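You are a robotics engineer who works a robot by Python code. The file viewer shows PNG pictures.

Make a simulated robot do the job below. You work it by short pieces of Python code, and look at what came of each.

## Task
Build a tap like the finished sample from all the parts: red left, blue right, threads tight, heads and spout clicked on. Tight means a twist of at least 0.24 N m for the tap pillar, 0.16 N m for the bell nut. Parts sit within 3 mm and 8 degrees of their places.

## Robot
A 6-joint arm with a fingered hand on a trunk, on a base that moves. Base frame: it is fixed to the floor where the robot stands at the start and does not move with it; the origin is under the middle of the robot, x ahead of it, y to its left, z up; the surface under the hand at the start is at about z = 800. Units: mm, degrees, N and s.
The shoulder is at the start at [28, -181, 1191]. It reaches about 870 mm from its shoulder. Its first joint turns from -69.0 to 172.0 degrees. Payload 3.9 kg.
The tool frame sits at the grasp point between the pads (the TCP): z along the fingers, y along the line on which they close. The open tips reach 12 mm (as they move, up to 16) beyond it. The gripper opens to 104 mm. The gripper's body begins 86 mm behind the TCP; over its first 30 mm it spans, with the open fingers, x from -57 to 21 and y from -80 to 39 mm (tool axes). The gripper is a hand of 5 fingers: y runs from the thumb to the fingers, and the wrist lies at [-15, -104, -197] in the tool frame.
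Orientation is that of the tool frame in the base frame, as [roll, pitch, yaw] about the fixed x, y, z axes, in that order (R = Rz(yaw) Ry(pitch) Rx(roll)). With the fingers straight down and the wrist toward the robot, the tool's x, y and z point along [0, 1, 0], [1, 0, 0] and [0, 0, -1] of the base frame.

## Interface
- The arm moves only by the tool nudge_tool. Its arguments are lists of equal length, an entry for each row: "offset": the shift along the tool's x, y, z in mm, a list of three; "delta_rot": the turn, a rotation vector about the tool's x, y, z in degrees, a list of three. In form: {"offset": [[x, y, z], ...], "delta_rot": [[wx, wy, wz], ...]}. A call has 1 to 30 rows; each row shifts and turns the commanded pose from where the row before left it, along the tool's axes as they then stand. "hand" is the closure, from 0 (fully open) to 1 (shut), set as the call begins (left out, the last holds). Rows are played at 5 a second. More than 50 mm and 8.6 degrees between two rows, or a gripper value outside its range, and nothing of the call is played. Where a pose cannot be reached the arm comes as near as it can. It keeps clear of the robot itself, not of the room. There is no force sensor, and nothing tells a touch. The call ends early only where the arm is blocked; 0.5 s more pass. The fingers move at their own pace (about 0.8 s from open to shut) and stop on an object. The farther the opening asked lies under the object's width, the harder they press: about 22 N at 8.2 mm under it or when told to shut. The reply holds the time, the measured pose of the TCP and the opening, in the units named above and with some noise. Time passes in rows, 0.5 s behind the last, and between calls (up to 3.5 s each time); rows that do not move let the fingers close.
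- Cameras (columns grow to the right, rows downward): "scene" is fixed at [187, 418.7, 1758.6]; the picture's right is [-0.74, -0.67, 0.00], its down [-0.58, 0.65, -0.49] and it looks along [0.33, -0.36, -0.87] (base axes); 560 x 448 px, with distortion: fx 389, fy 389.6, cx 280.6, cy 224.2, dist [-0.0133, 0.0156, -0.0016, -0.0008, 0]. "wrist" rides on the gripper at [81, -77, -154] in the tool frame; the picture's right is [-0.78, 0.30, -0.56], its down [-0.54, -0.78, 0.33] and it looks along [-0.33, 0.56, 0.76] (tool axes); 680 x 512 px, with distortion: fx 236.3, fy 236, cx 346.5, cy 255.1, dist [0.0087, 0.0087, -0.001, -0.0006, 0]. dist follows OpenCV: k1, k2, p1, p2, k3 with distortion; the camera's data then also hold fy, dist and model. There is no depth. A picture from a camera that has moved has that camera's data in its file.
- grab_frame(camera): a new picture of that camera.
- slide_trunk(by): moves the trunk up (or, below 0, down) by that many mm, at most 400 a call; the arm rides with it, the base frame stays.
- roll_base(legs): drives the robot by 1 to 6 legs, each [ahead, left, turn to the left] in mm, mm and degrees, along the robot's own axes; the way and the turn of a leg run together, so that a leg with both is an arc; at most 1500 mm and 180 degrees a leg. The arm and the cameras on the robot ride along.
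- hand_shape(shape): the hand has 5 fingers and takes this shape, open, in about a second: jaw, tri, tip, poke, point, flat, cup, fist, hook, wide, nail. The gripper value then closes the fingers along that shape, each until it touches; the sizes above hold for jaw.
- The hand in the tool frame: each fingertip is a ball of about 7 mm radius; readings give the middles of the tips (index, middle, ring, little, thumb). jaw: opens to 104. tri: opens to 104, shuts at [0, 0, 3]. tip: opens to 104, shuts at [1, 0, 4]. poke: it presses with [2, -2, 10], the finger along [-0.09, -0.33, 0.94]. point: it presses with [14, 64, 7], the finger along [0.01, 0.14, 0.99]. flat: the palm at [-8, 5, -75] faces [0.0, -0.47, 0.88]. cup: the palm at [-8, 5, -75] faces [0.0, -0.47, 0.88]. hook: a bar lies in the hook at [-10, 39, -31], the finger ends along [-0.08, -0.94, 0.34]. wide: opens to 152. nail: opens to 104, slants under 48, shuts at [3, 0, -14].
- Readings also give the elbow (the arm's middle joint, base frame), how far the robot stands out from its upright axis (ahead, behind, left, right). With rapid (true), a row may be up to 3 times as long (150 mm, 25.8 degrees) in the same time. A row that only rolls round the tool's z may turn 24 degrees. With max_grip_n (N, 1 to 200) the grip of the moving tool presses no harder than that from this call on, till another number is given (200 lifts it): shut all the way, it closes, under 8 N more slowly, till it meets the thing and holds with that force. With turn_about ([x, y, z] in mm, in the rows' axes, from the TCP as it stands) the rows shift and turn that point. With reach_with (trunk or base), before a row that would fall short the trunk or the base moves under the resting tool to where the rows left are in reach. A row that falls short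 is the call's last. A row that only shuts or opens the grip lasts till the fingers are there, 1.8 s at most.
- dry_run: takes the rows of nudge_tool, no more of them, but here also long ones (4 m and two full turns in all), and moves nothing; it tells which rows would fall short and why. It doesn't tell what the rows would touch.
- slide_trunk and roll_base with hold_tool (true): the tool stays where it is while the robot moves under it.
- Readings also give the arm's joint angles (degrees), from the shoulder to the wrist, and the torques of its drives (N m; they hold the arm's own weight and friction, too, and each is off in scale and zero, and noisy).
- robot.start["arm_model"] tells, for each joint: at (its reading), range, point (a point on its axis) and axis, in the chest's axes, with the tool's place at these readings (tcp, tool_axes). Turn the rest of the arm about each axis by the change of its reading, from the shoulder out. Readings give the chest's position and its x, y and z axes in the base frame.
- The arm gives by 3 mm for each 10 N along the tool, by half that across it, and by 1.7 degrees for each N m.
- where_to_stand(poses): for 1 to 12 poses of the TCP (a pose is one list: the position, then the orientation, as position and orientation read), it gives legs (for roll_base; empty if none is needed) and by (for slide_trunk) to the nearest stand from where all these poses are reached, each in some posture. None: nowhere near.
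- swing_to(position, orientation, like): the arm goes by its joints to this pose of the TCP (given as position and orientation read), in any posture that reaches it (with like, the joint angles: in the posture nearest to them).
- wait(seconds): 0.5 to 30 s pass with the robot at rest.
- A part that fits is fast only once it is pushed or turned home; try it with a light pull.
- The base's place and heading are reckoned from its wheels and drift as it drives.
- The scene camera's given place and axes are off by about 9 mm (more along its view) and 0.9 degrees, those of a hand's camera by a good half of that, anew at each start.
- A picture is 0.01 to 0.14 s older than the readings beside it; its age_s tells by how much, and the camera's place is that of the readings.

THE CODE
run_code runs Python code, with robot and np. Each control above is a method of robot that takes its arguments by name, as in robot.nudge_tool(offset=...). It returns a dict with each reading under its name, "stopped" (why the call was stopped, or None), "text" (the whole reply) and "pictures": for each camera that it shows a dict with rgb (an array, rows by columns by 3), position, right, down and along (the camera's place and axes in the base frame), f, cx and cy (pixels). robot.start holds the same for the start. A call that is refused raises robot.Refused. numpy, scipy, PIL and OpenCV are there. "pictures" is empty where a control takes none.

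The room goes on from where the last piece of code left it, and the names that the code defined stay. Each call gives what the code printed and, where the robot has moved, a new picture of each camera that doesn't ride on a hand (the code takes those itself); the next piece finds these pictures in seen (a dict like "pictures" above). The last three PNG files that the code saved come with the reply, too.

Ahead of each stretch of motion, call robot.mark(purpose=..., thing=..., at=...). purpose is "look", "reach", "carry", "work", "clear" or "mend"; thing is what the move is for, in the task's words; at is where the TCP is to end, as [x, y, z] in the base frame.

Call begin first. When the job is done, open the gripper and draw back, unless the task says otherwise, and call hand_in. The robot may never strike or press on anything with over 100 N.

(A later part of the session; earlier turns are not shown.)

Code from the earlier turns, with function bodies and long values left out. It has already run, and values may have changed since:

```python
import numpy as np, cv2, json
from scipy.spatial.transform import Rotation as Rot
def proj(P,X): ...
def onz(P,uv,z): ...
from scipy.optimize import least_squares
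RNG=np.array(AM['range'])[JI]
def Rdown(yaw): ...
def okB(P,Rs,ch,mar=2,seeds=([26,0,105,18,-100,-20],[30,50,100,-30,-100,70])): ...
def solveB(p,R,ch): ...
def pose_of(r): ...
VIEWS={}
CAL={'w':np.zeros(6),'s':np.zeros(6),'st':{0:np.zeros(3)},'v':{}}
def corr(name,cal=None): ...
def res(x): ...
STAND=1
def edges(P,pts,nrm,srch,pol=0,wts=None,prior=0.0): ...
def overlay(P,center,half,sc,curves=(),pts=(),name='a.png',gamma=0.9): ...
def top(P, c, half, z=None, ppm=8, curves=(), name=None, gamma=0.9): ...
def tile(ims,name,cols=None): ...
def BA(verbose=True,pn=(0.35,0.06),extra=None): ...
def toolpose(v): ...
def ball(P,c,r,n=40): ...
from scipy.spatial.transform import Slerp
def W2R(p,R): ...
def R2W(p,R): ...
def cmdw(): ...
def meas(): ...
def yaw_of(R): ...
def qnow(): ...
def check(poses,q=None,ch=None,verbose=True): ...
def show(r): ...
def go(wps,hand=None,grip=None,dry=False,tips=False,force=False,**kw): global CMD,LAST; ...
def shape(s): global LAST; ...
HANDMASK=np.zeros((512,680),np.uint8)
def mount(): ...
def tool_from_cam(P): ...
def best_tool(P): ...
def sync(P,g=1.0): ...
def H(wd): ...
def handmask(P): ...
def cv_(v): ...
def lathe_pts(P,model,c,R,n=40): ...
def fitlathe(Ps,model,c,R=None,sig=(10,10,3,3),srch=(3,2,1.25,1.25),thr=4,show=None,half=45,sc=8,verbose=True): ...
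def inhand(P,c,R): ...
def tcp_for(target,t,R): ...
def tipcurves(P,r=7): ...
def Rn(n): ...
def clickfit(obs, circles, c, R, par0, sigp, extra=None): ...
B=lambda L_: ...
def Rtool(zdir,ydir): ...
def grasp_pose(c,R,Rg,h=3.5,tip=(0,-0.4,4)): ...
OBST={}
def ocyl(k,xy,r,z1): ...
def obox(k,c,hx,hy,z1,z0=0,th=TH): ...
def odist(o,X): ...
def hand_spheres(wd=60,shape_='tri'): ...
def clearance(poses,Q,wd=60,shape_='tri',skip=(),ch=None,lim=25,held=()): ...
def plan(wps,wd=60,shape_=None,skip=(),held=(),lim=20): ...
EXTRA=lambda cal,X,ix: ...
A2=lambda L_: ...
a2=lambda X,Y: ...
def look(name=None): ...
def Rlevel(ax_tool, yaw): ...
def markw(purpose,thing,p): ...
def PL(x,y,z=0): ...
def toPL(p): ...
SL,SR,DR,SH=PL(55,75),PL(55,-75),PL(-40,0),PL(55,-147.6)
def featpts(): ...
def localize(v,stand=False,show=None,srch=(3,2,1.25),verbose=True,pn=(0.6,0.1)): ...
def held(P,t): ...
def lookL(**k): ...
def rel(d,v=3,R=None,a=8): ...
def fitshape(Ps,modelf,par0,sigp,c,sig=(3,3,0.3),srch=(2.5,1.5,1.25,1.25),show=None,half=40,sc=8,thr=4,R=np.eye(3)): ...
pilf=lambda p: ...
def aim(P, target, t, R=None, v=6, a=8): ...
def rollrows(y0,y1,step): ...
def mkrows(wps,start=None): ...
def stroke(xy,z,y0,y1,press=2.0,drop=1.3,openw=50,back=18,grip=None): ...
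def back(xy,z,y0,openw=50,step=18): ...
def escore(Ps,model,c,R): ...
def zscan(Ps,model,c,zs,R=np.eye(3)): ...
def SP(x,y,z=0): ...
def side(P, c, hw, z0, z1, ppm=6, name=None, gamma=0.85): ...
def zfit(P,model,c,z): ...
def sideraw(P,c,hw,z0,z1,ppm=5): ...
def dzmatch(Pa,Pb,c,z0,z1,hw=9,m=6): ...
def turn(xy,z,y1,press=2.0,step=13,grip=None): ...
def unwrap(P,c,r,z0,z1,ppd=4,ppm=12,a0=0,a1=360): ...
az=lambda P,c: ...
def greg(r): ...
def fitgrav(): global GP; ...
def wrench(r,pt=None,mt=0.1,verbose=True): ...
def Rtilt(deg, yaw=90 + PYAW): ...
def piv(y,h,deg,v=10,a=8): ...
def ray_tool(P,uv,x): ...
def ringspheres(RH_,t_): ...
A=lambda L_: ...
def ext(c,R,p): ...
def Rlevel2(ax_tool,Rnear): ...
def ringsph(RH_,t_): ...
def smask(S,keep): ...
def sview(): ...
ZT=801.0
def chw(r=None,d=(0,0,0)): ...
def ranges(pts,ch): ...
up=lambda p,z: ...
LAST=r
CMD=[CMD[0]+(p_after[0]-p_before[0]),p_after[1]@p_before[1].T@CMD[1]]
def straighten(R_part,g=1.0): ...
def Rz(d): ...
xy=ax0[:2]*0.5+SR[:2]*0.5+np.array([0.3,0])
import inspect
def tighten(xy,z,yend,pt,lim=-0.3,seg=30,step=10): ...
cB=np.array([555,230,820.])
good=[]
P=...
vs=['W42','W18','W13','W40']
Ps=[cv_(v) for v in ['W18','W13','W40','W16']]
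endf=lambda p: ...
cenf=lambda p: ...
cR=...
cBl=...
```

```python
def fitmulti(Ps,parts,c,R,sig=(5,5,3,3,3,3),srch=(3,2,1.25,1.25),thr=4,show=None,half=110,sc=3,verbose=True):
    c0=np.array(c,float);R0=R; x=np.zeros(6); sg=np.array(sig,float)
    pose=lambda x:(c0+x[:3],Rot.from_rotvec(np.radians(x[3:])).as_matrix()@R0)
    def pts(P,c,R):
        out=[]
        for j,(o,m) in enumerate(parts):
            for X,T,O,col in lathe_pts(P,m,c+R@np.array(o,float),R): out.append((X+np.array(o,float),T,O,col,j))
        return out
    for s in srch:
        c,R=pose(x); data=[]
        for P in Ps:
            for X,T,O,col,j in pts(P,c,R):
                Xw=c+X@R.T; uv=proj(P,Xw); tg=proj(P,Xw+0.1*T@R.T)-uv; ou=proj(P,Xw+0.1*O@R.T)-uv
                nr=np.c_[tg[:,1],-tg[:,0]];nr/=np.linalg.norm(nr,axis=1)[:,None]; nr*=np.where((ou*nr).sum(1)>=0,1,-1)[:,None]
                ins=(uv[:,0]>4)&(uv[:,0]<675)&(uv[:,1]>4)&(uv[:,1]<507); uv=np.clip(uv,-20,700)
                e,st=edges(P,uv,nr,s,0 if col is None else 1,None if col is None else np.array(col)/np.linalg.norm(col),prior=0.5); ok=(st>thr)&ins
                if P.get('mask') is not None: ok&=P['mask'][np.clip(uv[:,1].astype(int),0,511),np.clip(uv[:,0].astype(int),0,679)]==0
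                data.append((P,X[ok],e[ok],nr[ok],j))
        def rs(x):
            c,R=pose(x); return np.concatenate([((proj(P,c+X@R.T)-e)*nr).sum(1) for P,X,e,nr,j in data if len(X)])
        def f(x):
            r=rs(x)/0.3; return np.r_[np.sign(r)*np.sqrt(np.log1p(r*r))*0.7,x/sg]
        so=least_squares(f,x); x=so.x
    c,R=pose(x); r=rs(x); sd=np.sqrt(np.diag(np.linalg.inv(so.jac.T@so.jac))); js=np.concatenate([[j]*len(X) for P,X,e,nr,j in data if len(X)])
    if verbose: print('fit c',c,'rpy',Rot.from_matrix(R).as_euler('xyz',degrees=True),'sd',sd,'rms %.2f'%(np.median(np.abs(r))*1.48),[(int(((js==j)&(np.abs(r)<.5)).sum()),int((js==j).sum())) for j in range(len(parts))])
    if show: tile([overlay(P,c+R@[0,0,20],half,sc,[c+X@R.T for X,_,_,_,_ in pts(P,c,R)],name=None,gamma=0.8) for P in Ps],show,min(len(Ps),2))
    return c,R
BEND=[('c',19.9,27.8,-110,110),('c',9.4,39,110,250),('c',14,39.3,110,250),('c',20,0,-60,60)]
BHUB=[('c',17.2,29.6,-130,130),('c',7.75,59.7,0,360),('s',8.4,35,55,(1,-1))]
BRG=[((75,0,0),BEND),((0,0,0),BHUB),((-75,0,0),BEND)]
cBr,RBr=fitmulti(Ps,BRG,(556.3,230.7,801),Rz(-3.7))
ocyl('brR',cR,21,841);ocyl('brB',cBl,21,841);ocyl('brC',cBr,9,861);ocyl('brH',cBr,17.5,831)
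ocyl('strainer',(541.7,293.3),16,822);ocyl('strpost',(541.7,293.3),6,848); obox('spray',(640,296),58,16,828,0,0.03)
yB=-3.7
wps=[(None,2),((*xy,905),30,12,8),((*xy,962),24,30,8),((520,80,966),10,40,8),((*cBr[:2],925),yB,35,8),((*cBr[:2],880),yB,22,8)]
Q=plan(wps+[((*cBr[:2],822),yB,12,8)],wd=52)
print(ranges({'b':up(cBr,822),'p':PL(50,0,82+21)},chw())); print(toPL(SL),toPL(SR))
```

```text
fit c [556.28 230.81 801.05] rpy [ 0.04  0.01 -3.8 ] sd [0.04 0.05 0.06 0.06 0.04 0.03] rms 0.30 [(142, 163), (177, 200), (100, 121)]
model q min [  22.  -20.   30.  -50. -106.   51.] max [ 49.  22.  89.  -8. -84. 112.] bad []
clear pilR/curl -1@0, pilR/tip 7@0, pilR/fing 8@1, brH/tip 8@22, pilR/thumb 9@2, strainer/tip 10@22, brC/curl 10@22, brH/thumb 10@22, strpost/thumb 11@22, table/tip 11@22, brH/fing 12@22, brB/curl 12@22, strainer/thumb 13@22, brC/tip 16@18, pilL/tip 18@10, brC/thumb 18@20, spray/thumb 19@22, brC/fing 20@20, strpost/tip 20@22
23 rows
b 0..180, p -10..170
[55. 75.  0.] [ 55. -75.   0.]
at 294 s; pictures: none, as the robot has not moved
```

```python
markw('clear','right tap pillar',(*xy,962))
go([(None,2),((*xy,905),34,12,8),((*xy,958),28,30,8)],hand=H(52))
markw('reach','bridge body',(*cBr[:2],822))
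go([((505,0,968),16,40,8),((540,160,955),2,42,8),((*cBr[:2],915),yB,32,8),((*cBr[:2],875),yB,20,8)])
P=lookL(); c,R=fitmulti([P],BRG,cBr,RBr,show='a.png',half=150,sc=3); print(P['tw'][0],cmdw()[0])
```

```text
t 296.5 pos [492.15 -76.72 958.6 ] yaw 27.8 dev [ 1.27 -0.63  0.6 ] rdev [ 0.04  0.36 -0.15] w 51.3 stop None
   q [28.9, 22.8, 0.0, 91.4, -9.9, -98.7, 51.9] tau [14.46, 6.83, 0.25, 5.26, -1.27, 0.44, -0.09]
Traceback (most recent call last):
  File "code122", line 4, in <module>
    go([((505,0,968),16,40,8),((540,160,955),2,42,8),((*cBr[:2],915),yB,32,8),((*cBr[:2],875),yB,20,8)])
    ~~^^^^^^^^^^^^^^^^^^^^^^^^^^^^^^^^^^^^^^^^^^^^^^^^^^^^^^^^^^^^^^^^^^^^^^^^^^^^^^^^^^^^^^^^^^^^^^^^^^
  File "code20", line 49, in go
    if 'would fall short' in t: raise RuntimeError(t)
                                ^^^^^^^^^^^^^^^^^^^^^
RuntimeError: would fall short: row 9 (row 9: the arm would meet the robot's body; short by 21.0 mm and 1.0 degrees; another posture of the arm reaches the last pose; with reach_with the robot looks for a place from which the rows are in reach)
fingertips at the last pose, as now bent (base frame): [[567.0, 206.0, 872.0], [549.0, 207.0, 872.0], [536.0, 248.0, 931.0], [525.0, 250.0, 938.0], [563.0, 274.0, 873.0]]
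at 297 s; pictures: scene
```

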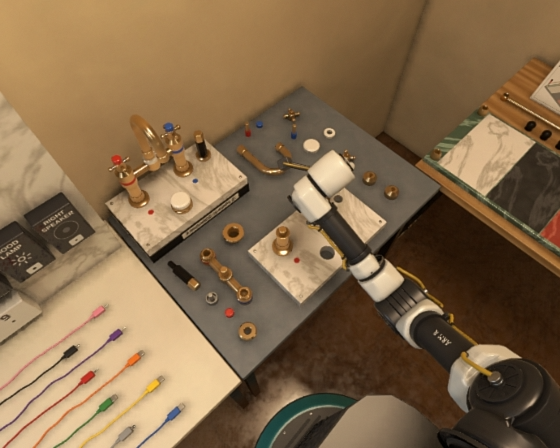

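```python
def dry(wps,verbose=True):
    off,rot,poses=mkrows(wps)
    if len(off)>30:
        # thin out rows for the test
        idx=np.unique(np.round(np.linspace(0,len(poses)-1,30)).astype(int)); p,R=CMD; off=[];rot=[]
        for i in idx:
            off.append((R.T@(poses[i][0]-p)).tolist()); rot.append(np.degrees(Rot.from_matrix(R.T@poses[i][1]).as_rotvec()).tolist()); p,R=poses[i]
    t=robot.dry_run(offset=off,delta_rot=rot)['text'].split('\n')[0]
    if verbose: print(len(poses),t[:230])
    return 'would fall short' not in t
for y in (-3.8,2,6,10,14,20):
    print(y,end=' '); dry([((505,0,968),26,40,8),((540,160,955),y+10,42,8),((*cBr[:2],915),y+4,32,8),((*cBr[:2],875),y,20,8),((*cBr[:2],822),y,20,8)])
print(LAST['text'])
```

```text
-3.8 14 would fall short: row 8, 9 (row 8: the arm would meet the robot's body; short by 7.0 mm and 1.0 degrees; another posture of the arm reaches the last pose; with reach_with the robot looks for a place from which the rows are in reac
2 14 would fall short: row 8, 9 (row 8: the arm would meet the robot's body; short by 21.0 mm and 1.0 degrees; another posture of the arm reaches the last pose; with reach_with the robot looks for a place from which the rows are in rea
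6 14 would fall short: row 8, 9 (row 8: the arm would meet the robot's body; short by 28.0 mm and 2.0 degrees; another posture of the arm reaches the last pose; with reach_with the robot looks for a place from which the rows are in rea
10 14 would fall short: row 7, 8, 9 (row 7: the arm would meet the robot's body; short by 4.0 mm and 0.0 degrees; another posture of the arm reaches the last pose; with reach_with the robot looks for a place from which the rows are in r
14 14 would fall short: row 7, 8, 9 (row 7: the arm would meet the robot's body; short by 7.0 mm and 1.0 degrees; another posture of the arm reaches the last pose; with reach_with the robot looks for a place from which the rows are in r
20 14 would fall short: row 7, 8, 9 (row 7: the arm would meet the robot's body; short by 11.0 mm and 1.0 degrees; another posture of the arm reaches the last pose; with reach_with the robot looks for a place from which the rows are in 
time_s: 296.5
position: [494.9, -65.8, 958.6]
orientation: [-179.8, 0.3, 28.0]
width: 51.3
shape: tri
fingertips: [[8.9, 33.7, 3.8], [-9.1, 32.6, 3.3], [-25.3, -7.4, -54.3], [-35.9, -7.7, -62.3], [0.0, -33.7, 3.1]]
joint angles: [28.9, 22.8, 0.0, 91.4, -9.9, -98.7, 51.9]
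joint torques: [14.46, 6.83, 0.25, 5.26, -1.27, 0.44, -0.09]
elbow: [169.5, 81.4, 1006.5]
joints allow a turn about the tool's z of: [50.0, -150.0]
trunk travel left (down, up): [-367.0, 90.0]
robot x, y, heading: [-17.7, 389.8, 0.3]
stands out: [552.0, 284.0, 284.0, 526.0]
chest position: [-39.0, 385.9, 1263.3]
chest axes: [[0.9997, 0.0057, -0.0239], [-0.0056, 1.0, 0.0029], [0.0239, -0.0028, 0.9997]]
at 297 s; pictures: scene
```

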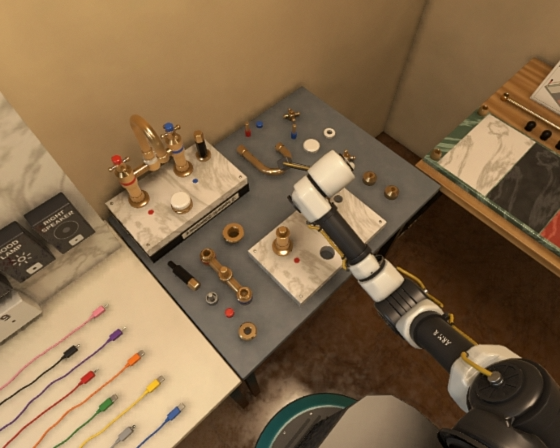

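```python
for y in (35,45,55,60,65,70,80):
    print(y,end=' '); dry([((505,0,968),28+(y-28)*.3,40,8),((540,160,955),28+(y-28)*.8,42,8),((*cBr[:2],920),y,32,8),((*cBr[:2],885),y,20,8),((*cBr[:2],847),y,20,8)])
for y in (135,145,150,155,160):
    print(y,solveB(PL(55,0,82+46),Rdown(y),chw()),solveB(PL(55,0,82+46+30),Rdown(y),chw()))
```

```text
35 13 would fall short: row 7, 8, 9, 11, 12, 13 (row 7: the arm would meet the robot's body; short by 12.0 mm and 0.0 degrees; another posture of the arm reaches the last pose; with reach_with the robot looks for a place from which the 
45 13 would fall short: row 7, 8, 9, 11, 12, 13 (row 7: the arm would meet the robot's body; short by 10.0 mm and 0.0 degrees; another posture of the arm reaches the last pose; with reach_with the robot looks for a place from which the 
55 13 would fall short: row 7, 8, 9, 11, 12, 13 (row 7: the arm would meet the robot's body; short by 6.0 mm and 0.0 degrees; another posture of the arm reaches the last pose; with reach_with the robot looks for a place from which the r
60 13 would fall short: row 8, 9, 10, 11, 12, 13 (row 8: the arm would meet the robot's body; short by 28.0 mm and 2.0 degrees; another posture of the arm reaches the last pose; with reach_with the robot looks for a place from which the
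65 13 would fall short: row 8, 9, 12, 13 (row 8: the arm would meet the robot's body; short by 25.0 mm and 2.0 degrees; another posture of the arm reaches the last pose; with reach_with the robot looks for a place from which the rows ar
70 13 would fall short: row 8, 9, 11, 12, 13 (row 8: the arm would meet the robot's body; short by 18.0 mm and 2.0 degrees; no clear posture reaches the last pose from here; it does with the base 71.0 mm ahead and 71.0 to the left; it d
80 13 would fall short: row 9, 12, 13 (row 9: the arm would meet the robot's body; short by 27.0 mm and 3.0 degrees; no clear posture reaches the last pose from here; it does with the base 71.0 mm ahead and 71.0 to the left; it does wit
135 [ 28.62  40.74  91.41  65.86 -89.84 -37.51] [ 31.01  42.1   93.14  67.33 -92.64 -34.88]
145 [ 32.8   39.36  85.91  68.67 -95.51 -48.45] [ 35.13  40.57  87.69  70.13 -98.22 -45.64]
150 [ 35.05  38.44  82.94  69.32 -98.65 -53.83] [  37.33   39.58   84.77   70.81 -101.33  -50.93]
155 [  37.37   37.41   79.85   69.48 -101.89  -59.17] [  39.59   38.48   81.73   71.01 -104.55  -56.18]
160 [  39.75   36.28   76.63   69.15 -105.17  -64.51] [  41.91   37.3    78.59   70.75 -107.83  -61.43]
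at 297 s; pictures: scene
```

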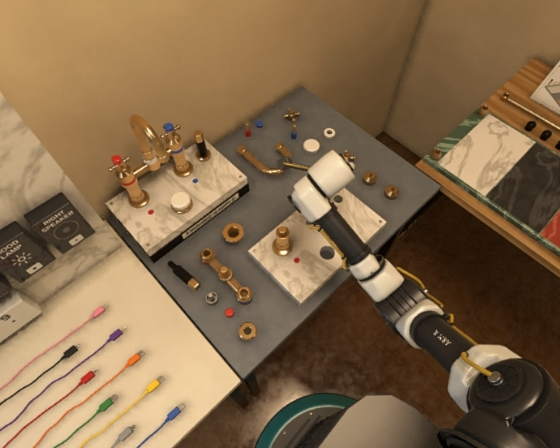

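```python
def dry1(p,R):
    pr,Rr=W2R(p,R); p0,R0=CMD; n=6; off=[];rot=[]; sl=Slerp([0,1],Rot.from_matrix([R0,Rr])); a,Ra=p0,R0
    for i in range(1,n+1):
        b=p0+(pr-p0)*i/n; Rb=sl(i/n).as_matrix(); off.append((Ra.T@(b-a)).tolist()); rot.append(np.degrees(Rot.from_matrix(Ra.T@Rb).as_rotvec()).tolist()); a,Ra=b,Rb
    return robot.dry_run(offset=off,delta_rot=rot)['text'].split('\n')[0]
D=[]
ch=chw()
for x in (400,480,560,640):
  for y in (100,150,200,250,300):
    for yw in (0,40,80,120,160):
      for z in (825,930):
        q=solveB((x,y,z),Rdown(yw),ch)
        if q is None: continue
        t=dry1(np.array((x,y,z),float),Rdown(yw)); ok='would fall short' not in t; body="robot's body" in t
        D.append((x,y,z,yw,ok,body,*q))
D=np.array(D,float); print(len(D),D[:,4].sum(),D[:,5].sum())
import matplotlib; matplotlib.use('Agg')
```

```text
140 110.0 30.0
Traceback (most recent call last):
  File "code125", line 17, in <module>
    import matplotlib; matplotlib.use('Agg')
    ^^^^^^^^^^^^^^^^^
ModuleNotFoundError: No module named 'matplotlib'
at 297 s; pictures: scene
```

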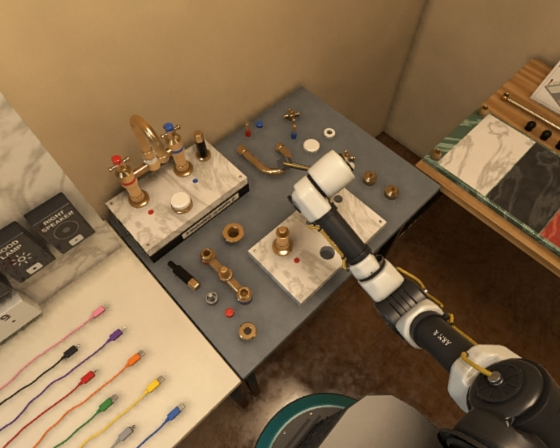

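```python
np.set_printoptions(linewidth=200)
for row in D[np.lexsort((D[:,6],np.round(D[:,7]/8)))]:
    if row[5] or row[7]<12 or row[6]<12: print(row[:4].astype(int),'OK ' if row[4] else 'BAD',row[6:].round())
print(RNG)
```

```text
[400 200 930  80] BAD [  8. -21. 126. -24. -92.  -4.]
[480 250 825  80] BAD [ 11. -21.  97. -26. -69.   8.]
[480 300 930 120] BAD [ 22. -21. 108.  -3. -96. -29.]
[560 250 825  40] BAD [ 30. -20.  62. -50. -74.  64.]
[400 200 825  80] BAD [ -2. -16. 114. -19. -73.   3.]
[400 150 825  40] BAD [  2. -16. 105. -42. -79.  45.]
[400 250 930 120] BAD [  11.  -15.  127.    4. -104.  -30.]
[400 150 930  40] BAD [ 11. -19. 116. -46. -94.  32.]
[400 150 825   0] BAD [ 12. -17.  90. -54. -99.  84.]
[480 300 825 120] BAD [ 14. -17.  98.   1. -79. -31.]
[480 200 825  40] BAD [ 15. -19.  86. -48. -77.  52.]
[480 200 930  80] BAD [ 19. -15. 110. -20. -90.   3.]
[400 150 930   0] BAD [  20.  -19.  100.  -60. -110.   70.]
[480 150 930  40] BAD [ 22. -14. 100. -42. -93.  39.]
[560 250 825  80] BAD [ 24. -16.  78. -23. -65.  15.]
[480 150 825   0] BAD [ 26. -13.  70. -49. -97.  90.]
[480 200 825   0] BAD [ 27. -19.  67. -54. -97.  94.]
[560 300 825 120] OK  [ 28. -13.  78.   5. -72. -28.]
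[560 200 825  40] BAD [ 30. -15.  66. -44. -74.  59.]
[560 250 930  80] BAD [ 30. -18.  89. -24. -82.   9.]
[480 150 930   0] OK  [  32.  -15.   82.  -53. -109.   78.]
[560 300 930 120] BAD [ 33. -15.  89.   3. -89. -25.]
[560 200 930  40] BAD [ 35. -17.  78. -44. -88.  49.]
[640 300 825  80] OK  [ 42. -17.  47. -28. -55.  27.]
[640 250 930  80] OK  [ 44. -14.  66. -21. -73.  16.]
[640 300 930  80] BAD [ 45. -19.  62. -26. -72.  20.]
[560 200 825   0] OK  [ 45. -15.  38. -47. -91. 104.]
[560 200 930   0] OK  [  47.  -17.   54.  -50. -105.   92.]
[560 250 825   0] BAD [ 48. -19.  31. -49. -92. 110.]
[640 200 930  40] OK  [ 50. -13.  51. -40. -80.  58.]
[640 250 930  40] OK  [ 51. -18.  47. -44. -80.  63.]
[640 250 825  40] OK  [ 52. -16.  26. -47. -64.  77.]
[400 250 825 120] BAD [  1. -11. 116.   8. -84. -32.]
[400 100 825  40] BAD [  2.  -5. 107. -33. -82.  46.]
[400 150 930  80] BAD [  7.  -5. 128. -10. -96.   4.]
[400 300 825 160] BAD [  11.  -10.  107.   25. -101.  -61.]
[480 200 825  80] BAD [ 11. -12.  99. -18. -72.   8.]
[400 100 930  40] OK  [ 11.  -7. 118. -34. -99.  35.]
[400 100 825   0] OK  [  12.   -9.   91.  -46. -100.   82.]
[480 250 825 120] OK  [ 14.  -8. 100.  10. -80. -29.]
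[480 150 825  40] BAD [ 15. -12.  89. -40. -78.  50.]
[400 100 930   0] OK  [  20.  -10.  102.  -51. -113.   69.]
[480 250 930 120] OK  [ 22. -10. 111.   8. -98. -26.]
[480 100 930  40] OK  [ 22.  -5. 101. -32. -95.  40.]
[480 300 825 160] OK  [ 24.  -7.  89.  27. -96. -61.]
[560 200 825  80] OK  [ 24.  -9.  80. -16. -67.  12.]
[480 100 825   0] OK  [ 26.  -7.  72. -43. -97.  88.]
[560 250 825 120] OK  [ 28.  -6.  80.  12. -74. -29.]
[560 150 825  40] OK  [ 29.  -9.  68. -38. -74.  56.]
[480 300 930 160] OK  [  30.   -9.  100.   28. -111.  -52.]
[560 200 930  80] OK  [ 30. -11.  92. -17. -84.   8.]
[480 100 930   0] OK  [  32.   -8.   83.  -47. -109.   76.]
[560 250 930 120] OK  [ 33.  -7.  92.  10. -90. -25.]
[560 150 930  40] OK  [ 34. -10.  80. -38. -89.  46.]
[560 300 825 160] OK  [ 40.  -5.  63.  29. -86. -65.]
[640 200 825  80] OK  [ 40.  -7.  54. -15. -57.  17.]
[640 250 825  80] OK  [ 41. -12.  51. -22. -56.  21.]
[560 100 825   0] OK  [ 43.  -5.  44. -41. -89.  96.]
[560 300 930 160] OK  [  43.   -6.   77.   29. -101.  -56.]
[560 150 825   0] OK  [ 43. -10.  42. -44. -91.  99.]
[640 200 930  80] OK  [ 43.  -8.  68. -14. -74.  13.]
[640 250 825 120] OK  [ 45.  -5.  51.  15. -62. -31.]
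[640 300 825 120] OK  [ 45. -10.  49.   9. -60. -27.]
[560 100 930   0] OK  [  46.   -6.   59.  -42. -103.   84.]
[560 150 930   0] OK  [  46.  -11.   57.  -46. -104.   88.]
[640 250 930 120] OK  [ 47.  -5.  66.  13. -79. -26.]
[640 300 930 120] OK  [ 48. -11.  64.   7. -77. -24.]
[640 150 825  40] OK  [ 48.  -7.  36. -38. -64.  66.]
[640 200 825  40] OK  [ 49. -11.  32. -43. -65.  71.]
[640 150 930  40] OK  [ 49.  -8.  54. -35. -80.  55.]
[640 300 930 160] OK  [ 64.  -5.  36.  32. -84. -65.]
[400 150 825  80] BAD [ -3.  -4. 116.  -9. -75.   8.]
[400 200 825 120] OK  [  0.   2. 117.  19. -83. -26.]
[400 200 930 120] OK  [   9.    2.  129.   20. -102.  -19.]
[400 250 825 160] OK  [  10.    1.  109.   36. -100.  -58.]
[480 150 825  80] OK  [ 11.  -3. 100.  -9. -73.   9.]
[480 200 825 120] OK  [ 14.   1. 101.  19. -81. -27.]
[480 100 825  40] OK  [ 15.  -4.  90. -32. -80.  49.]
[480 150 930  80] OK  [ 18.  -3. 112.  -9. -92.   7.]
[480 200 930 120] OK  [ 21.   2. 112.  19. -98. -21.]
[480 250 825 160] OK  [ 24.   0.  89.  35. -96. -61.]
[560 150 825  80] OK  [ 24.  -2.  81.  -9. -68.  11.]
[560 200 825 120] OK  [ 28.   1.  81.  19. -75. -30.]
[560 100 825  40] OK  [ 29.  -3.  69. -32. -74.  54.]
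[480 250 930 160] OK  [  30.    1.  101.   38. -110.  -50.]
[560 150 930  80] OK  [ 30.  -2.  93.  -8. -85.   9.]
[560 200 930 120] OK  [ 33.   1.  92.  19. -91. -24.]
[560 100 930  40] OK  [ 34.  -4.  81. -31. -89.  45.]
[560 250 825 160] OK  [ 40.   0.  63.  35. -88. -67.]
[640 150 825  80] OK  [ 40.  -2.  55.  -9. -57.  13.]
[640 100 825  80] OK  [ 41.   4.  53.  -3. -57.   9.]
[560 250 930 160] OK  [  43.    0.   77.   36. -102.  -57.]
[640 150 930  80] OK  [ 43.  -2.  69.  -8. -75.  10.]
[640 200 825 120] OK  [ 46.   1.  51.  20. -63. -34.]
[640 200 930 120] OK  [ 48.   1.  66.  19. -80. -28.]
[640 100 825  40] OK  [ 48.  -2.  36. -34. -62.  62.]
[640 100 930  40] OK  [ 49.  -3.  54. -31. -79.  51.]
[640 250 930 160] OK  [ 65.   0.  35.  35. -85. -69.]
[400 100 825  80] OK  [ -4.   9. 116.   1. -74.  14.]
[400 200 825 160] OK  [ 10.  12. 108.  46. -97. -56.]
[480 100 825  80] OK  [ 10.   7. 100.  -0. -73.  11.]
[480 150 825 120] OK  [ 13.  11. 100.  28. -79. -26.]
[480 100 930  80] OK  [ 17.   8. 112.   2. -92.  11.]
[480 200 825 160] OK  [ 24.   8.  89.  43. -96. -62.]
[560 100 825  80] OK  [ 24.   5.  81.  -1. -67.  10.]
[560 150 825 120] OK  [ 28.   8.  79.  26. -74. -31.]
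[480 200 930 160] OK  [  29.   10.  101.   48. -108.  -50.]
[560 100 930  80] OK  [ 30.   6.  93.  -0. -85.   9.]
[560 150 930 120] OK  [ 33.   9.  91.  27. -90. -24.]
[560 200 825 160] OK  [ 41.   6.  61.  40. -89. -70.]
[560 150 825 160] OK  [ 43.  11.  57.  44. -89. -74.]
[560 200 930 160] OK  [  44.    7.   76.   42. -102.  -59.]
[640 100 930  80] OK  [ 44.   4.  68.  -2. -74.   8.]
[640 150 825 120] OK  [ 47.   6.  48.  26. -63. -39.]
[640 150 930 120] OK  [ 49.   7.  64.  24. -80. -31.]
[640 100 825 120] OK  [ 51.  11.  41.  32. -62. -44.]
[640 200 930 160] OK  [ 69.   5.  27.  37. -85. -75.]
[400 150 825 120] OK  [ -1.  15. 117.  30. -79. -21.]
[400 100 930  80] OK  [  4.  12. 129.   4. -95.  15.]
[400 100 825 120] OK  [ -3.  27. 114.  40. -72. -18.]
[400 150 930 120] OK  [  6.  21. 129.  35. -94. -10.]
[400 150 825 160] OK  [  9.  22. 106.  56. -93. -56.]
[400 100 825 160] OK  [  9.  31. 102.  65. -89. -58.]
[400 100 930 120] OK  [  1.  39. 127.  48. -81.  -4.]
[[ -66.  170.]
 [ -23.  147.]
 [   2.  144.]
 [-164.  164.]
 [-115.  115.]
 [-172.  172.]]
at 297 s; pictures: none, as the robot has not moved
```

```python
src=inspect.getsource(okB).replace("&(Q[:,2]>25)","&(Q[:,2]>25)&(Q[:,1]+0.3*Q[:,0]>-2)&((Q[:,0]>8)|(Q[:,1]>0))"); exec(src)
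def bestviews(c,n=12,edge=25):
    good=[]
    for v in VIEWS:
        if v[0]!='W': continue
        P=corr(v); u=proj(P,c); d=np.linalg.norm(c-P['position']); fr=(c-P['position'])@P['along']
        if fr>0.4*d and edge<u[0]<680-edge and edge<u[1]<512-edge and HANDMASK[int(u[1]),int(u[0])]==0: good.append((round(d),v,u.round().tolist(),P['position'].round().tolist()))
    for g in sorted(good)[:n]: print(g)
bestviews(np.array([640,296,815.]),14); print(); bestviews(SP(45,-150,110),30)
```

```text
(306, 'W18', [115.0, 51.0], [445.0, 162.0, 1008.0])
(311, 'W17', [117.0, 64.0], [446.0, 162.0, 1018.0])
(326, 'W13', [190.0, 269.0], [553.0, 30.0, 982.0])
(326, 'W14', [190.0, 268.0], [553.0, 30.0, 981.0])
(333, 'W11', [66.0, 126.0], [460.0, 175.0, 1067.0])
(334, 'W10', [66.0, 126.0], [459.0, 175.0, 1068.0])
(338, 'W15', [193.0, 274.0], [553.0, 23.0, 994.0])
(341, 'W16', [131.0, 109.0], [440.0, 169.0, 1060.0])
(344, 'W3', [42.0, 188.0], [554.0, 129.0, 1103.0])
(371, 'W12', [188.0, 276.0], [550.0, -1.0, 1018.0])
(399, 'W65', [430.0, 200.0], [289.0, 245.0, 997.0])
(417, 'W2', [263.0, 195.0], [504.0, 86.0, 1149.0])
(418, 'W26', [383.0, 180.0], [397.0, 41.0, 1041.0])
(419, 'W25', [382.0, 180.0], [398.0, 40.0, 1043.0])

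(334, 'W3', [429.0, 149.0], [554.0, 129.0, 1103.0])
(440, 'W16', [451.0, 55.0], [440.0, 169.0, 1060.0])
(447, 'W61', [554.0, 31.0], [420.0, 93.0, 871.0])
(448, 'W60', [546.0, 28.0], [416.0, 93.0, 880.0])
(451, 'W62', [561.0, 31.0], [418.0, 91.0, 862.0])
(482, 'W77', [582.0, 206.0], [385.0, -102.0, 1034.0])
(488, 'W1', [392.0, 91.0], [522.0, -297.0, 1149.0])
at 297 s; pictures: none, as the robot has not moved
```

```python
for v in ['W3','W12','W65','W2','W61','W77','W60']: localize(v)
cS=np.array([640,296,815.])
tile([overlay(cv_(v),cS,h,int(600/2/h),name=None) for v,h in (('W18',75),('W13',75),('W3',100),('W16',60),('W65',50),('W2',50))],'a.png',3)
cs=SP(45,-150,70)
tile([overlay(cv_(v),cs,50,6,name=None) for v in ('W3','W16','W61','W77','W1','W2')],'b.png',3)
S=sview(); tile([overlay(S,cs,30,12,name=None),overlay(S,cS,30,12,name=None)],'c.png',2)
```

```text
loc W3 [ 0.46  0.36 -0.18 -0.01  0.01 -0.22]  rms 0.14 inl 138/141 ['smp_red', 'smp_blue', 'eF', 'eL', 'sFL', 'sFR']
loc W12 [-0.14  0.46  0.08  0.   -0.01  0.02]  rms 0.14 inl 87/89 ['smp_red', 'smp_blue', 'eF', 'eL', 'sFL']
loc W65 [ 0.51  0.12  1.34  0.02 -0.07  0.06]  rms 0.17 inl 73/75 ['reddot', 'smp_red', 'eN', 'sNL']
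loc W2 [ 0.62 -0.41 -0.37  0.02  0.02  0.03]  rms 0.15 inl 130/130 ['reddot', 'smp_red', 'smp_blue', 'eF', 'eL', 'sFL']
loc W61 [ 0.15  0.27 -0.3  -0.22 -0.02 -0.07]  rms 0.24 inl 118/135 ['reddot', 'bluedot', 'shole', 'eF', 'eR', 'sFR']
loc W77 [ 1.31 -1.43  0.4  -0.07 -0.05  0.18]  rms 0.17 inl 257/272 ['reddot', 'bluedot', 'drain', 'shole', 'smp_red', 'smp_blue', 'eF', 'eR', 'eN', 'eL', 'sNL']
loc W60 [ 0.73  0.17 -0.89 -0.11  0.   -0.02]  rms 0.27 inl 115/133 ['bluedot', 'drain', 'shole', 'eF', 'eR']
at 297 s; pictures: a.png, b.png, c.png
```

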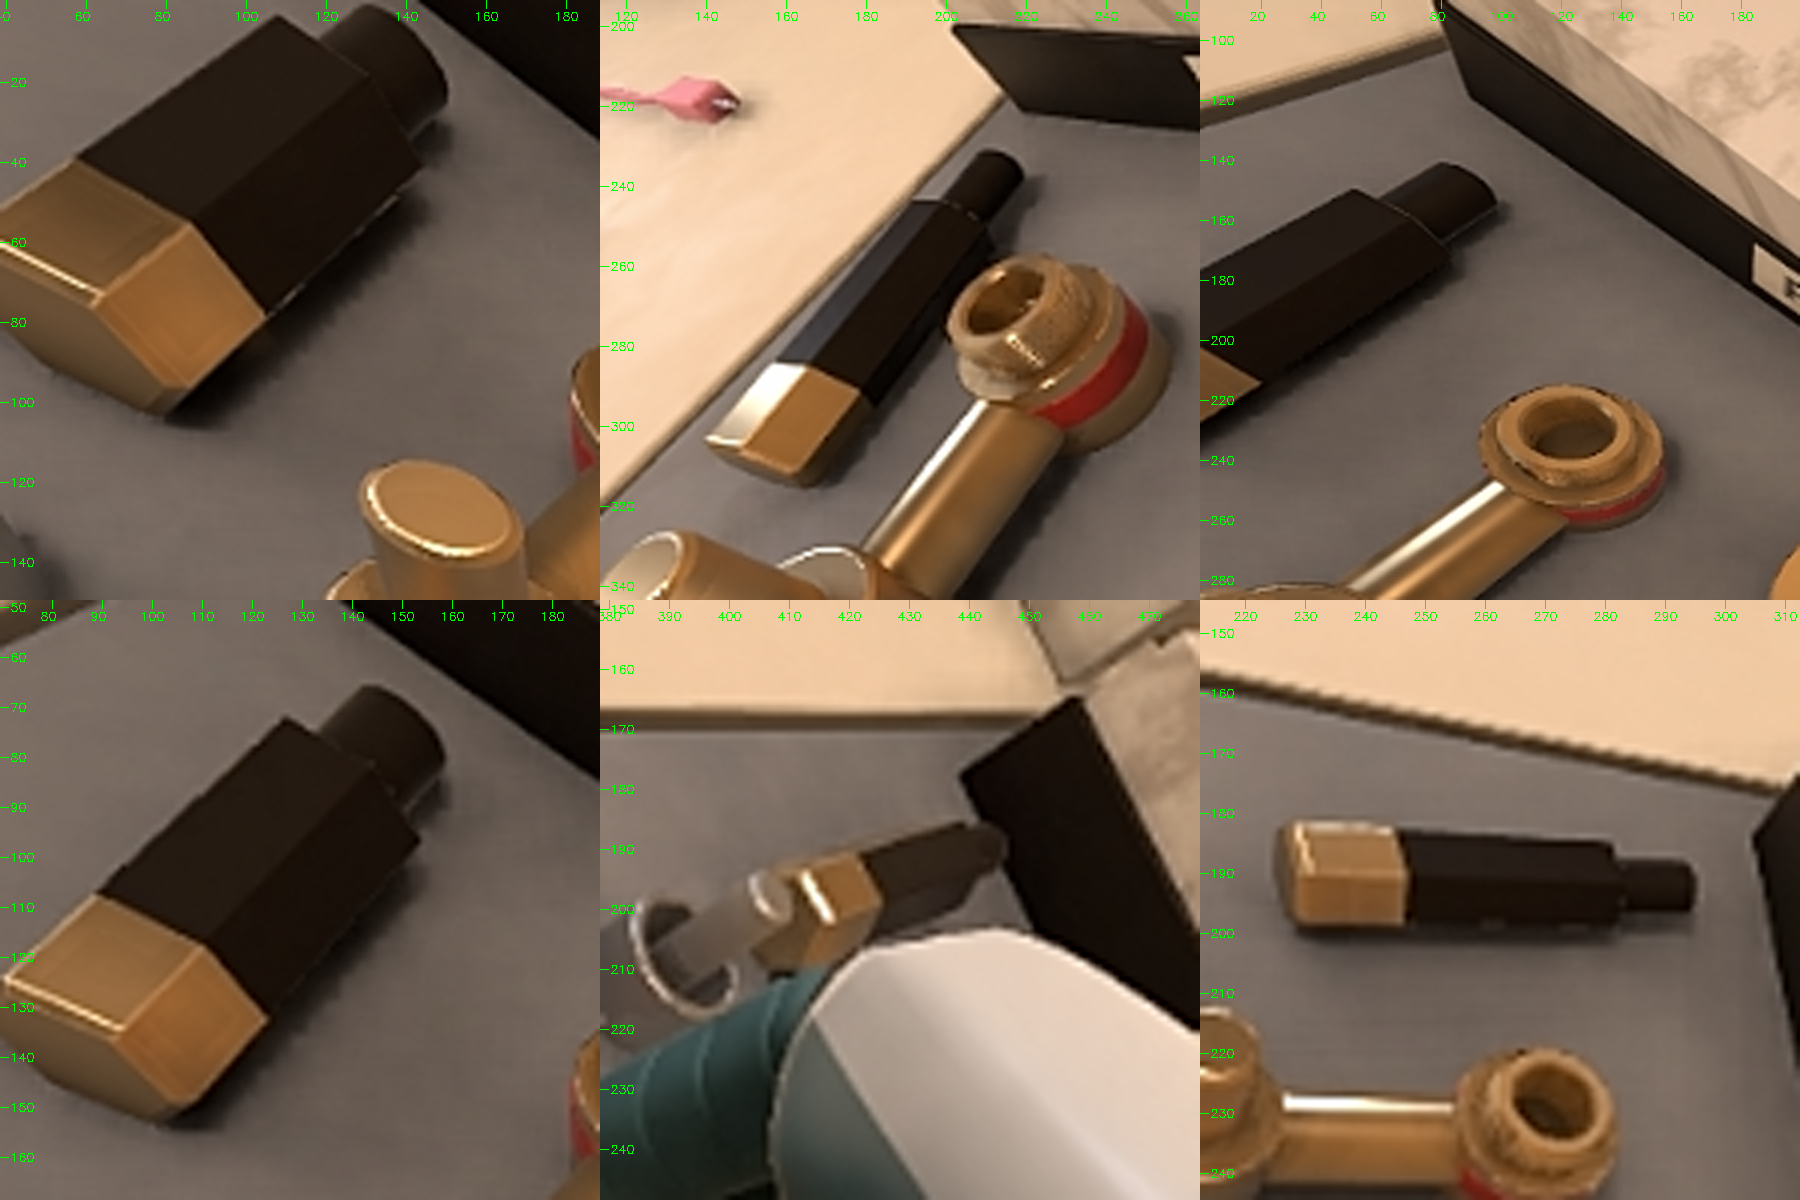

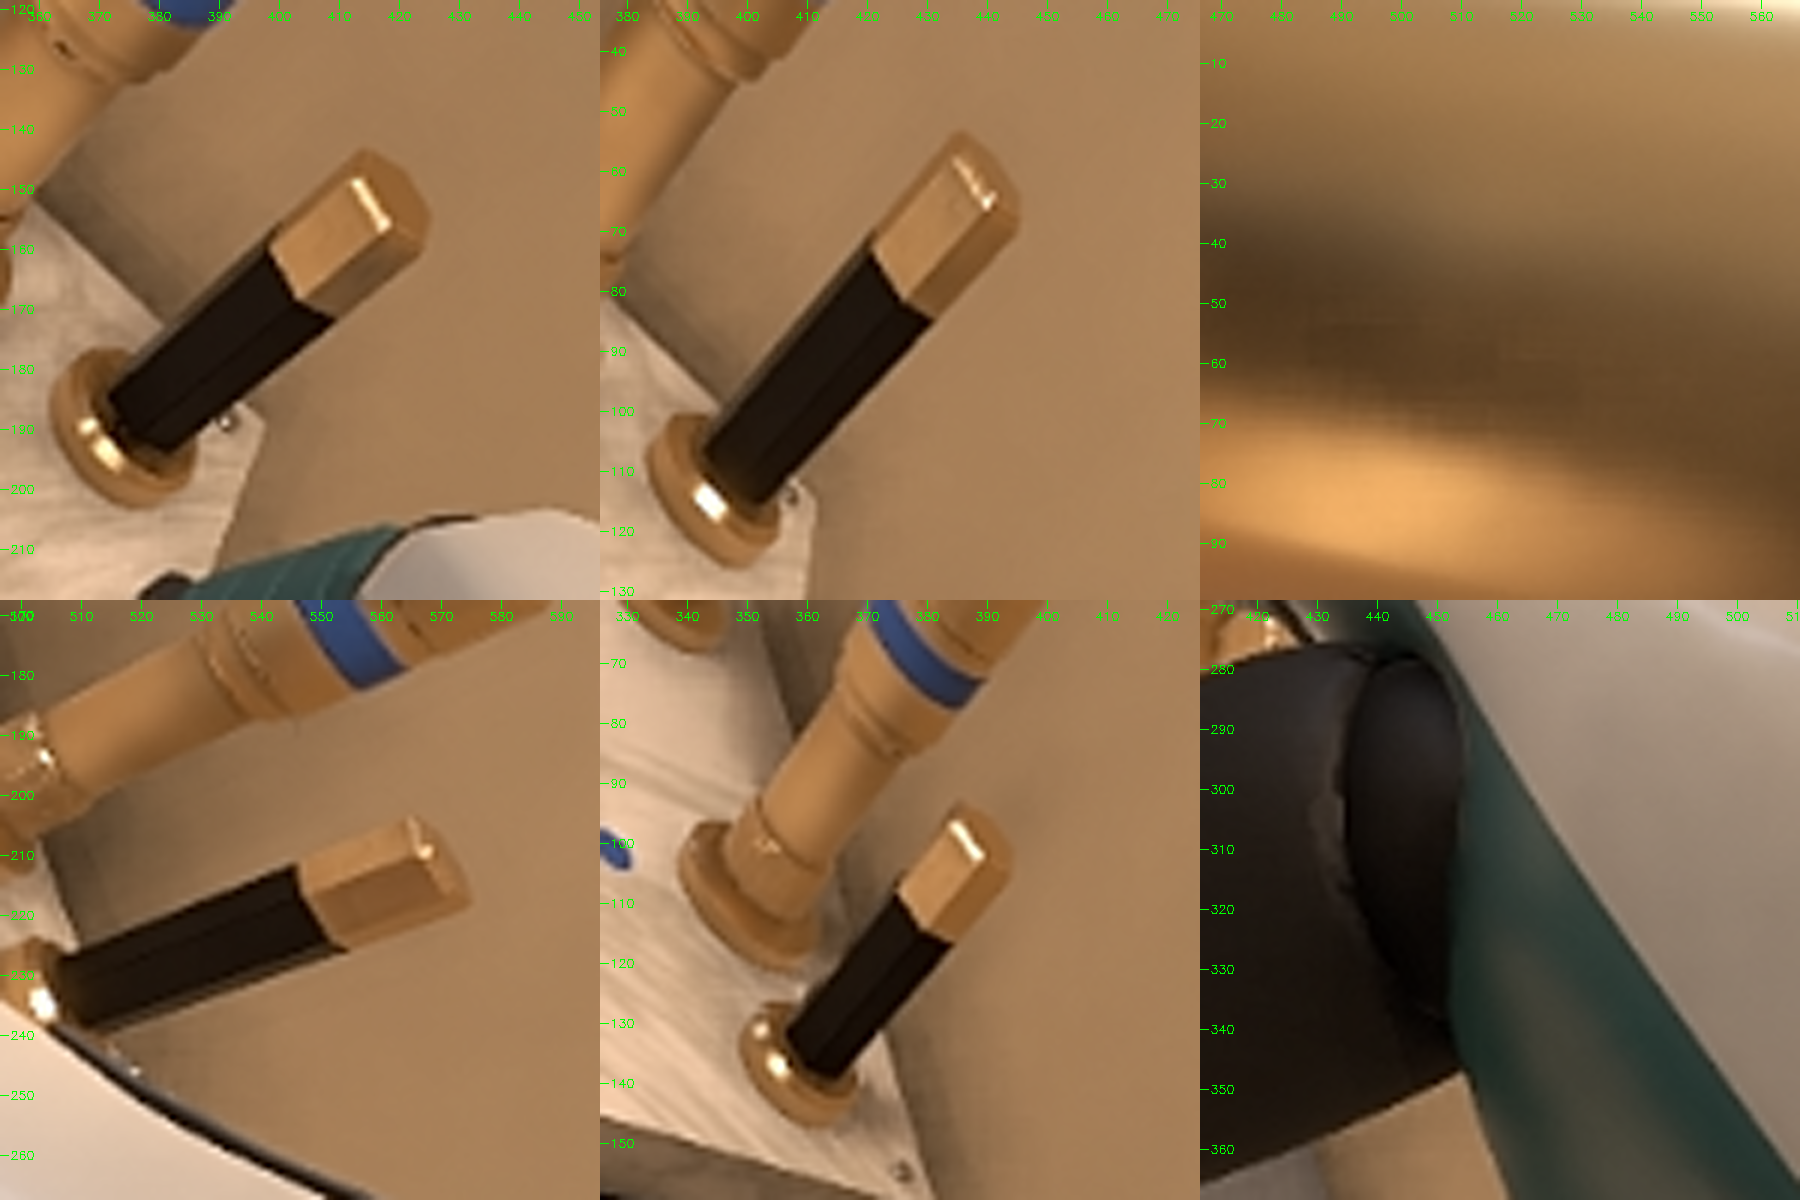

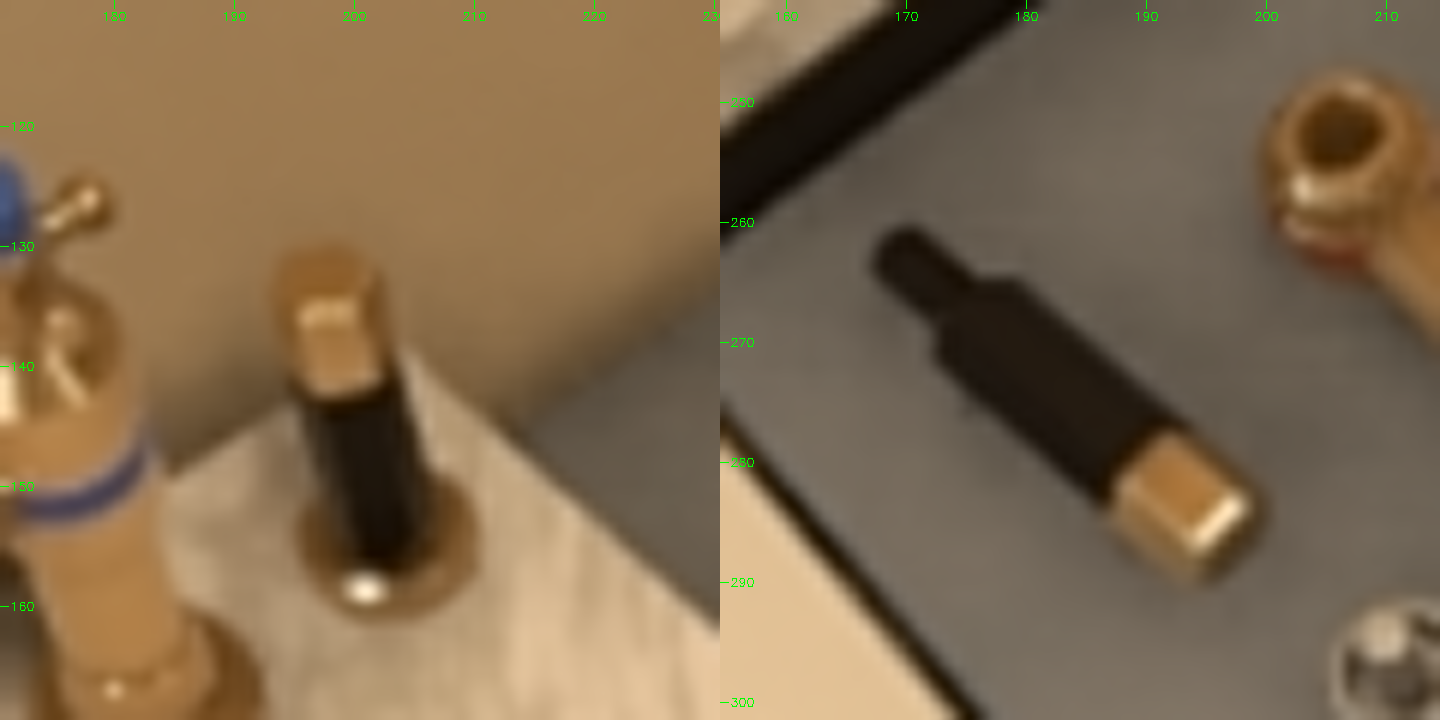

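```python
pts={'br':up(cBr,822),'brH':up(cBr,930),'brP':PL(55,0,103),'brPH':PL(55,0,140),'fl':(628,131,828),'DR':up(DR,836),'DRH':up(DR,900),'str':(542,293,835),'strH':(542,293,900),'hold':(416,291,830),'holdH':(416,291,900),'SH':up(SH,840),'SHH':up(SH,900),'spr':(630,296,818)}
for dx,dy in ((0,0),(0,80),(0,100),(20,100),(0,120),(30,120)):
    print((dx,dy),ranges(pts,chw(d=(dx,dy,0))))
```

```text
(0, 0) br 100..190, brH 100..190, brP -10..170, brPH 0..170, fl 30..140, DR -20..190, DRH 0..180, str 140..200, strH 140..210, hold 170..180, holdH -, SH -30..130, SHH -40..140, spr 100..150
(0, 80) br -10..180, brH -20..190, brP -30..170, brPH -10..170, fl 30..120, DR -30..190, DRH 0..180, str 100..200, strH 100..190, hold 130..180, holdH 120..170, SH -10..100, SHH -20..110, spr 40..140
(0, 100) br -10..170, brH -20..200, brP -50..160, brPH -20..160, fl 30..120, DR -30..190, DRH -10..80, str 90..190, strH 90..190, hold 120..180, holdH 120..170, SH 0..90, SHH -10..100, spr 30..140
(20, 100) br -30..190, brH -10..180, brP -20..170, brPH -10..160, fl 20..130, DR -30..190, DRH 0..60, str 90..210, strH 90..180, hold 120..180, holdH 120..170, SH -10..100, SHH -20..110, spr 20..150
(0, 120) br -10..170, brH -30..190, brP -40..150, brPH -30..160, fl 30..110, DR -40..190, DRH -10..70, str 70..190, strH 70..190, hold 100..180, holdH 100..170, SH 10..80, SHH 0..90, spr 30..140
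(30, 120) br -30..190, brH -10..170, brP -30..170, brPH -10..160, fl 10..130, DR -30..190, DRH -10..40, str 80..210, strH 80..180, hold 100..180, holdH 100..180, SH -10..90, SHH -20..100, spr 10..160
at 297 s; pictures: none, as the robot has not moved
```

```python
def roll(legs,new,**k):
    global LAST,STAND,CMD
    pm=pose_of(LAST); dp=pm[1].T@(CMD[0]-pm[0]); dR=pm[1].T@CMD[1]
    r=robot.roll_base(legs=legs,**k); old=STAND; LAST=r; STAND=new; CAL['st'][new]=CAL['st'][old].copy()
    pm=pose_of(r); CMD=[pm[0]+pm[1]@dp,pm[1]@dR]
    print(r['time_s'],r['robot x, y, heading'],r['stopped'],meas()[0],cmdw()[0]); return r
print(onz(S,np.array([[240.,378.],[150,447],[108,240]]),830.))
markw('reach','bridge body',(*cBr[:2],822))
r=roll([[15,115,0]],2)
P=lookL(stand=True,srch=(8,5,3,2,1.25),show='a.png')
```

```text
[[345.34 382.92 830.  ]
 [386.86 607.3  830.  ]
 [859.26 379.18 830.  ]]
298.4 [-1.6, 507.5, 0.4] None [506.46  38.94 958.2 ] [505.19  39.57 957.61]
W80
loc W80 [-0.29  0.17  0.4   0.01 -0.03  0.02] [ -1.71 -12.24  -0.22] rms 0.14 inl 165/169 ['reddot', 'bluedot', 'drain', 'smp_blue', 'eF', 'eN', 'eL', 'sFL']
at 298 s; pictures: scene, a.png
```

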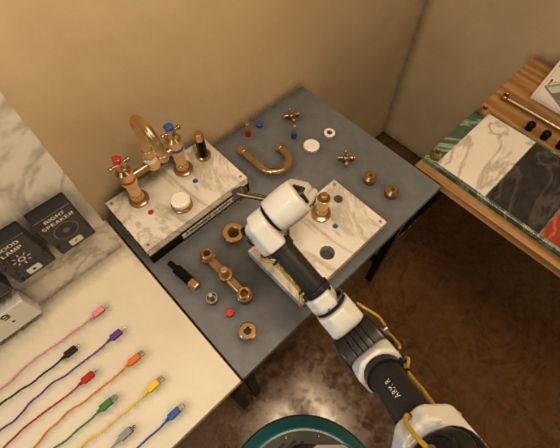

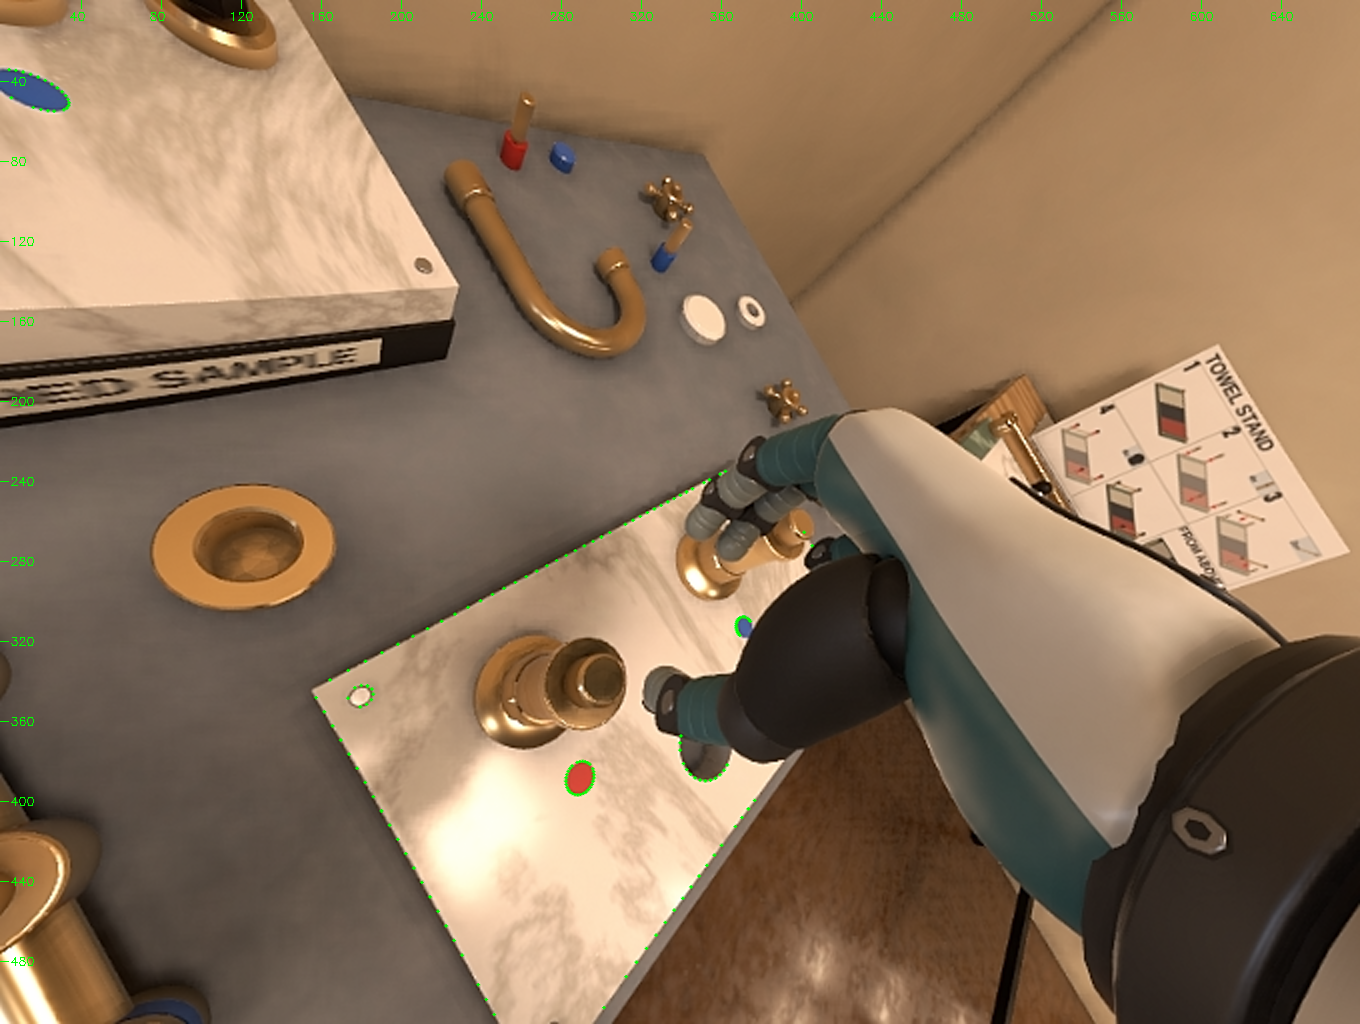

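```python
w=[((535,140,955),8,42,8),((*cBr[:2],915),yB,32,8),((*cBr[:2],878),yB,20,8)]
plan(w+[((*cBr[:2],822),yB,12,8)],wd=52); 
if dry(w+[((*cBr[:2],822),yB,12,8)]):
    go(w); P=lookL(); c,R=fitmulti([P],BRG,cBr,RBr,show='a.png',half=150,sc=3); print(P['tw'][0],cmdw()[0])
```

```text
model q min [  32.   -8.   48.  -44. -105.   56.] max [ 43.  16.  88. -19. -93.  99.] bad []
clear brH/tip 8@13, strainer/tip 10@13, brC/curl 10@13, brH/thumb 10@13, strpost/thumb 11@13, table/tip 11@13, brH/fing 12@13, brB/curl 12@13, strainer/thumb 13@13, brC/tip 16@9, pilL/tip 17@1, brC/thumb 18@11, spray/thumb 19@13, brC/fing 20@11, strpost/tip 20@13
14 rows
14 every row is in reach
t 300.7 pos [555.41 230.55 877.7 ] yaw -3.8 dev [-0.87 -0.26 -0.3 ] rdev [-0.07  0.51 -0.12] w 51.3 stop None
   q [40.6, -7.8, 0.0, 58.1, -43.6, -101.2, 91.6] tau [16.9, -1.31, 0.32, 6.15, -1.41, 0.1, -0.01]
W81
loc W81 [ 0.97 -0.39  0.5  -0.03 -0.   -0.01]  rms 0.16 inl 131/146 ['bluedot', 'shole', 'eF', 'eR', 'eN', 'sFL', 'sFR', 'sNR']
fit c [557.21 230.99 798.82] rpy [ 0.68 -1.9  -3.21] sd [0.18 0.34 0.32 0.37 0.27 0.17] rms 0.36 [(33, 39), (31, 47), (2, 2)]
[554.14 229.45 877.09] [556.28 230.81 878.  ]
at 301 s; pictures: scene, a.png
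```

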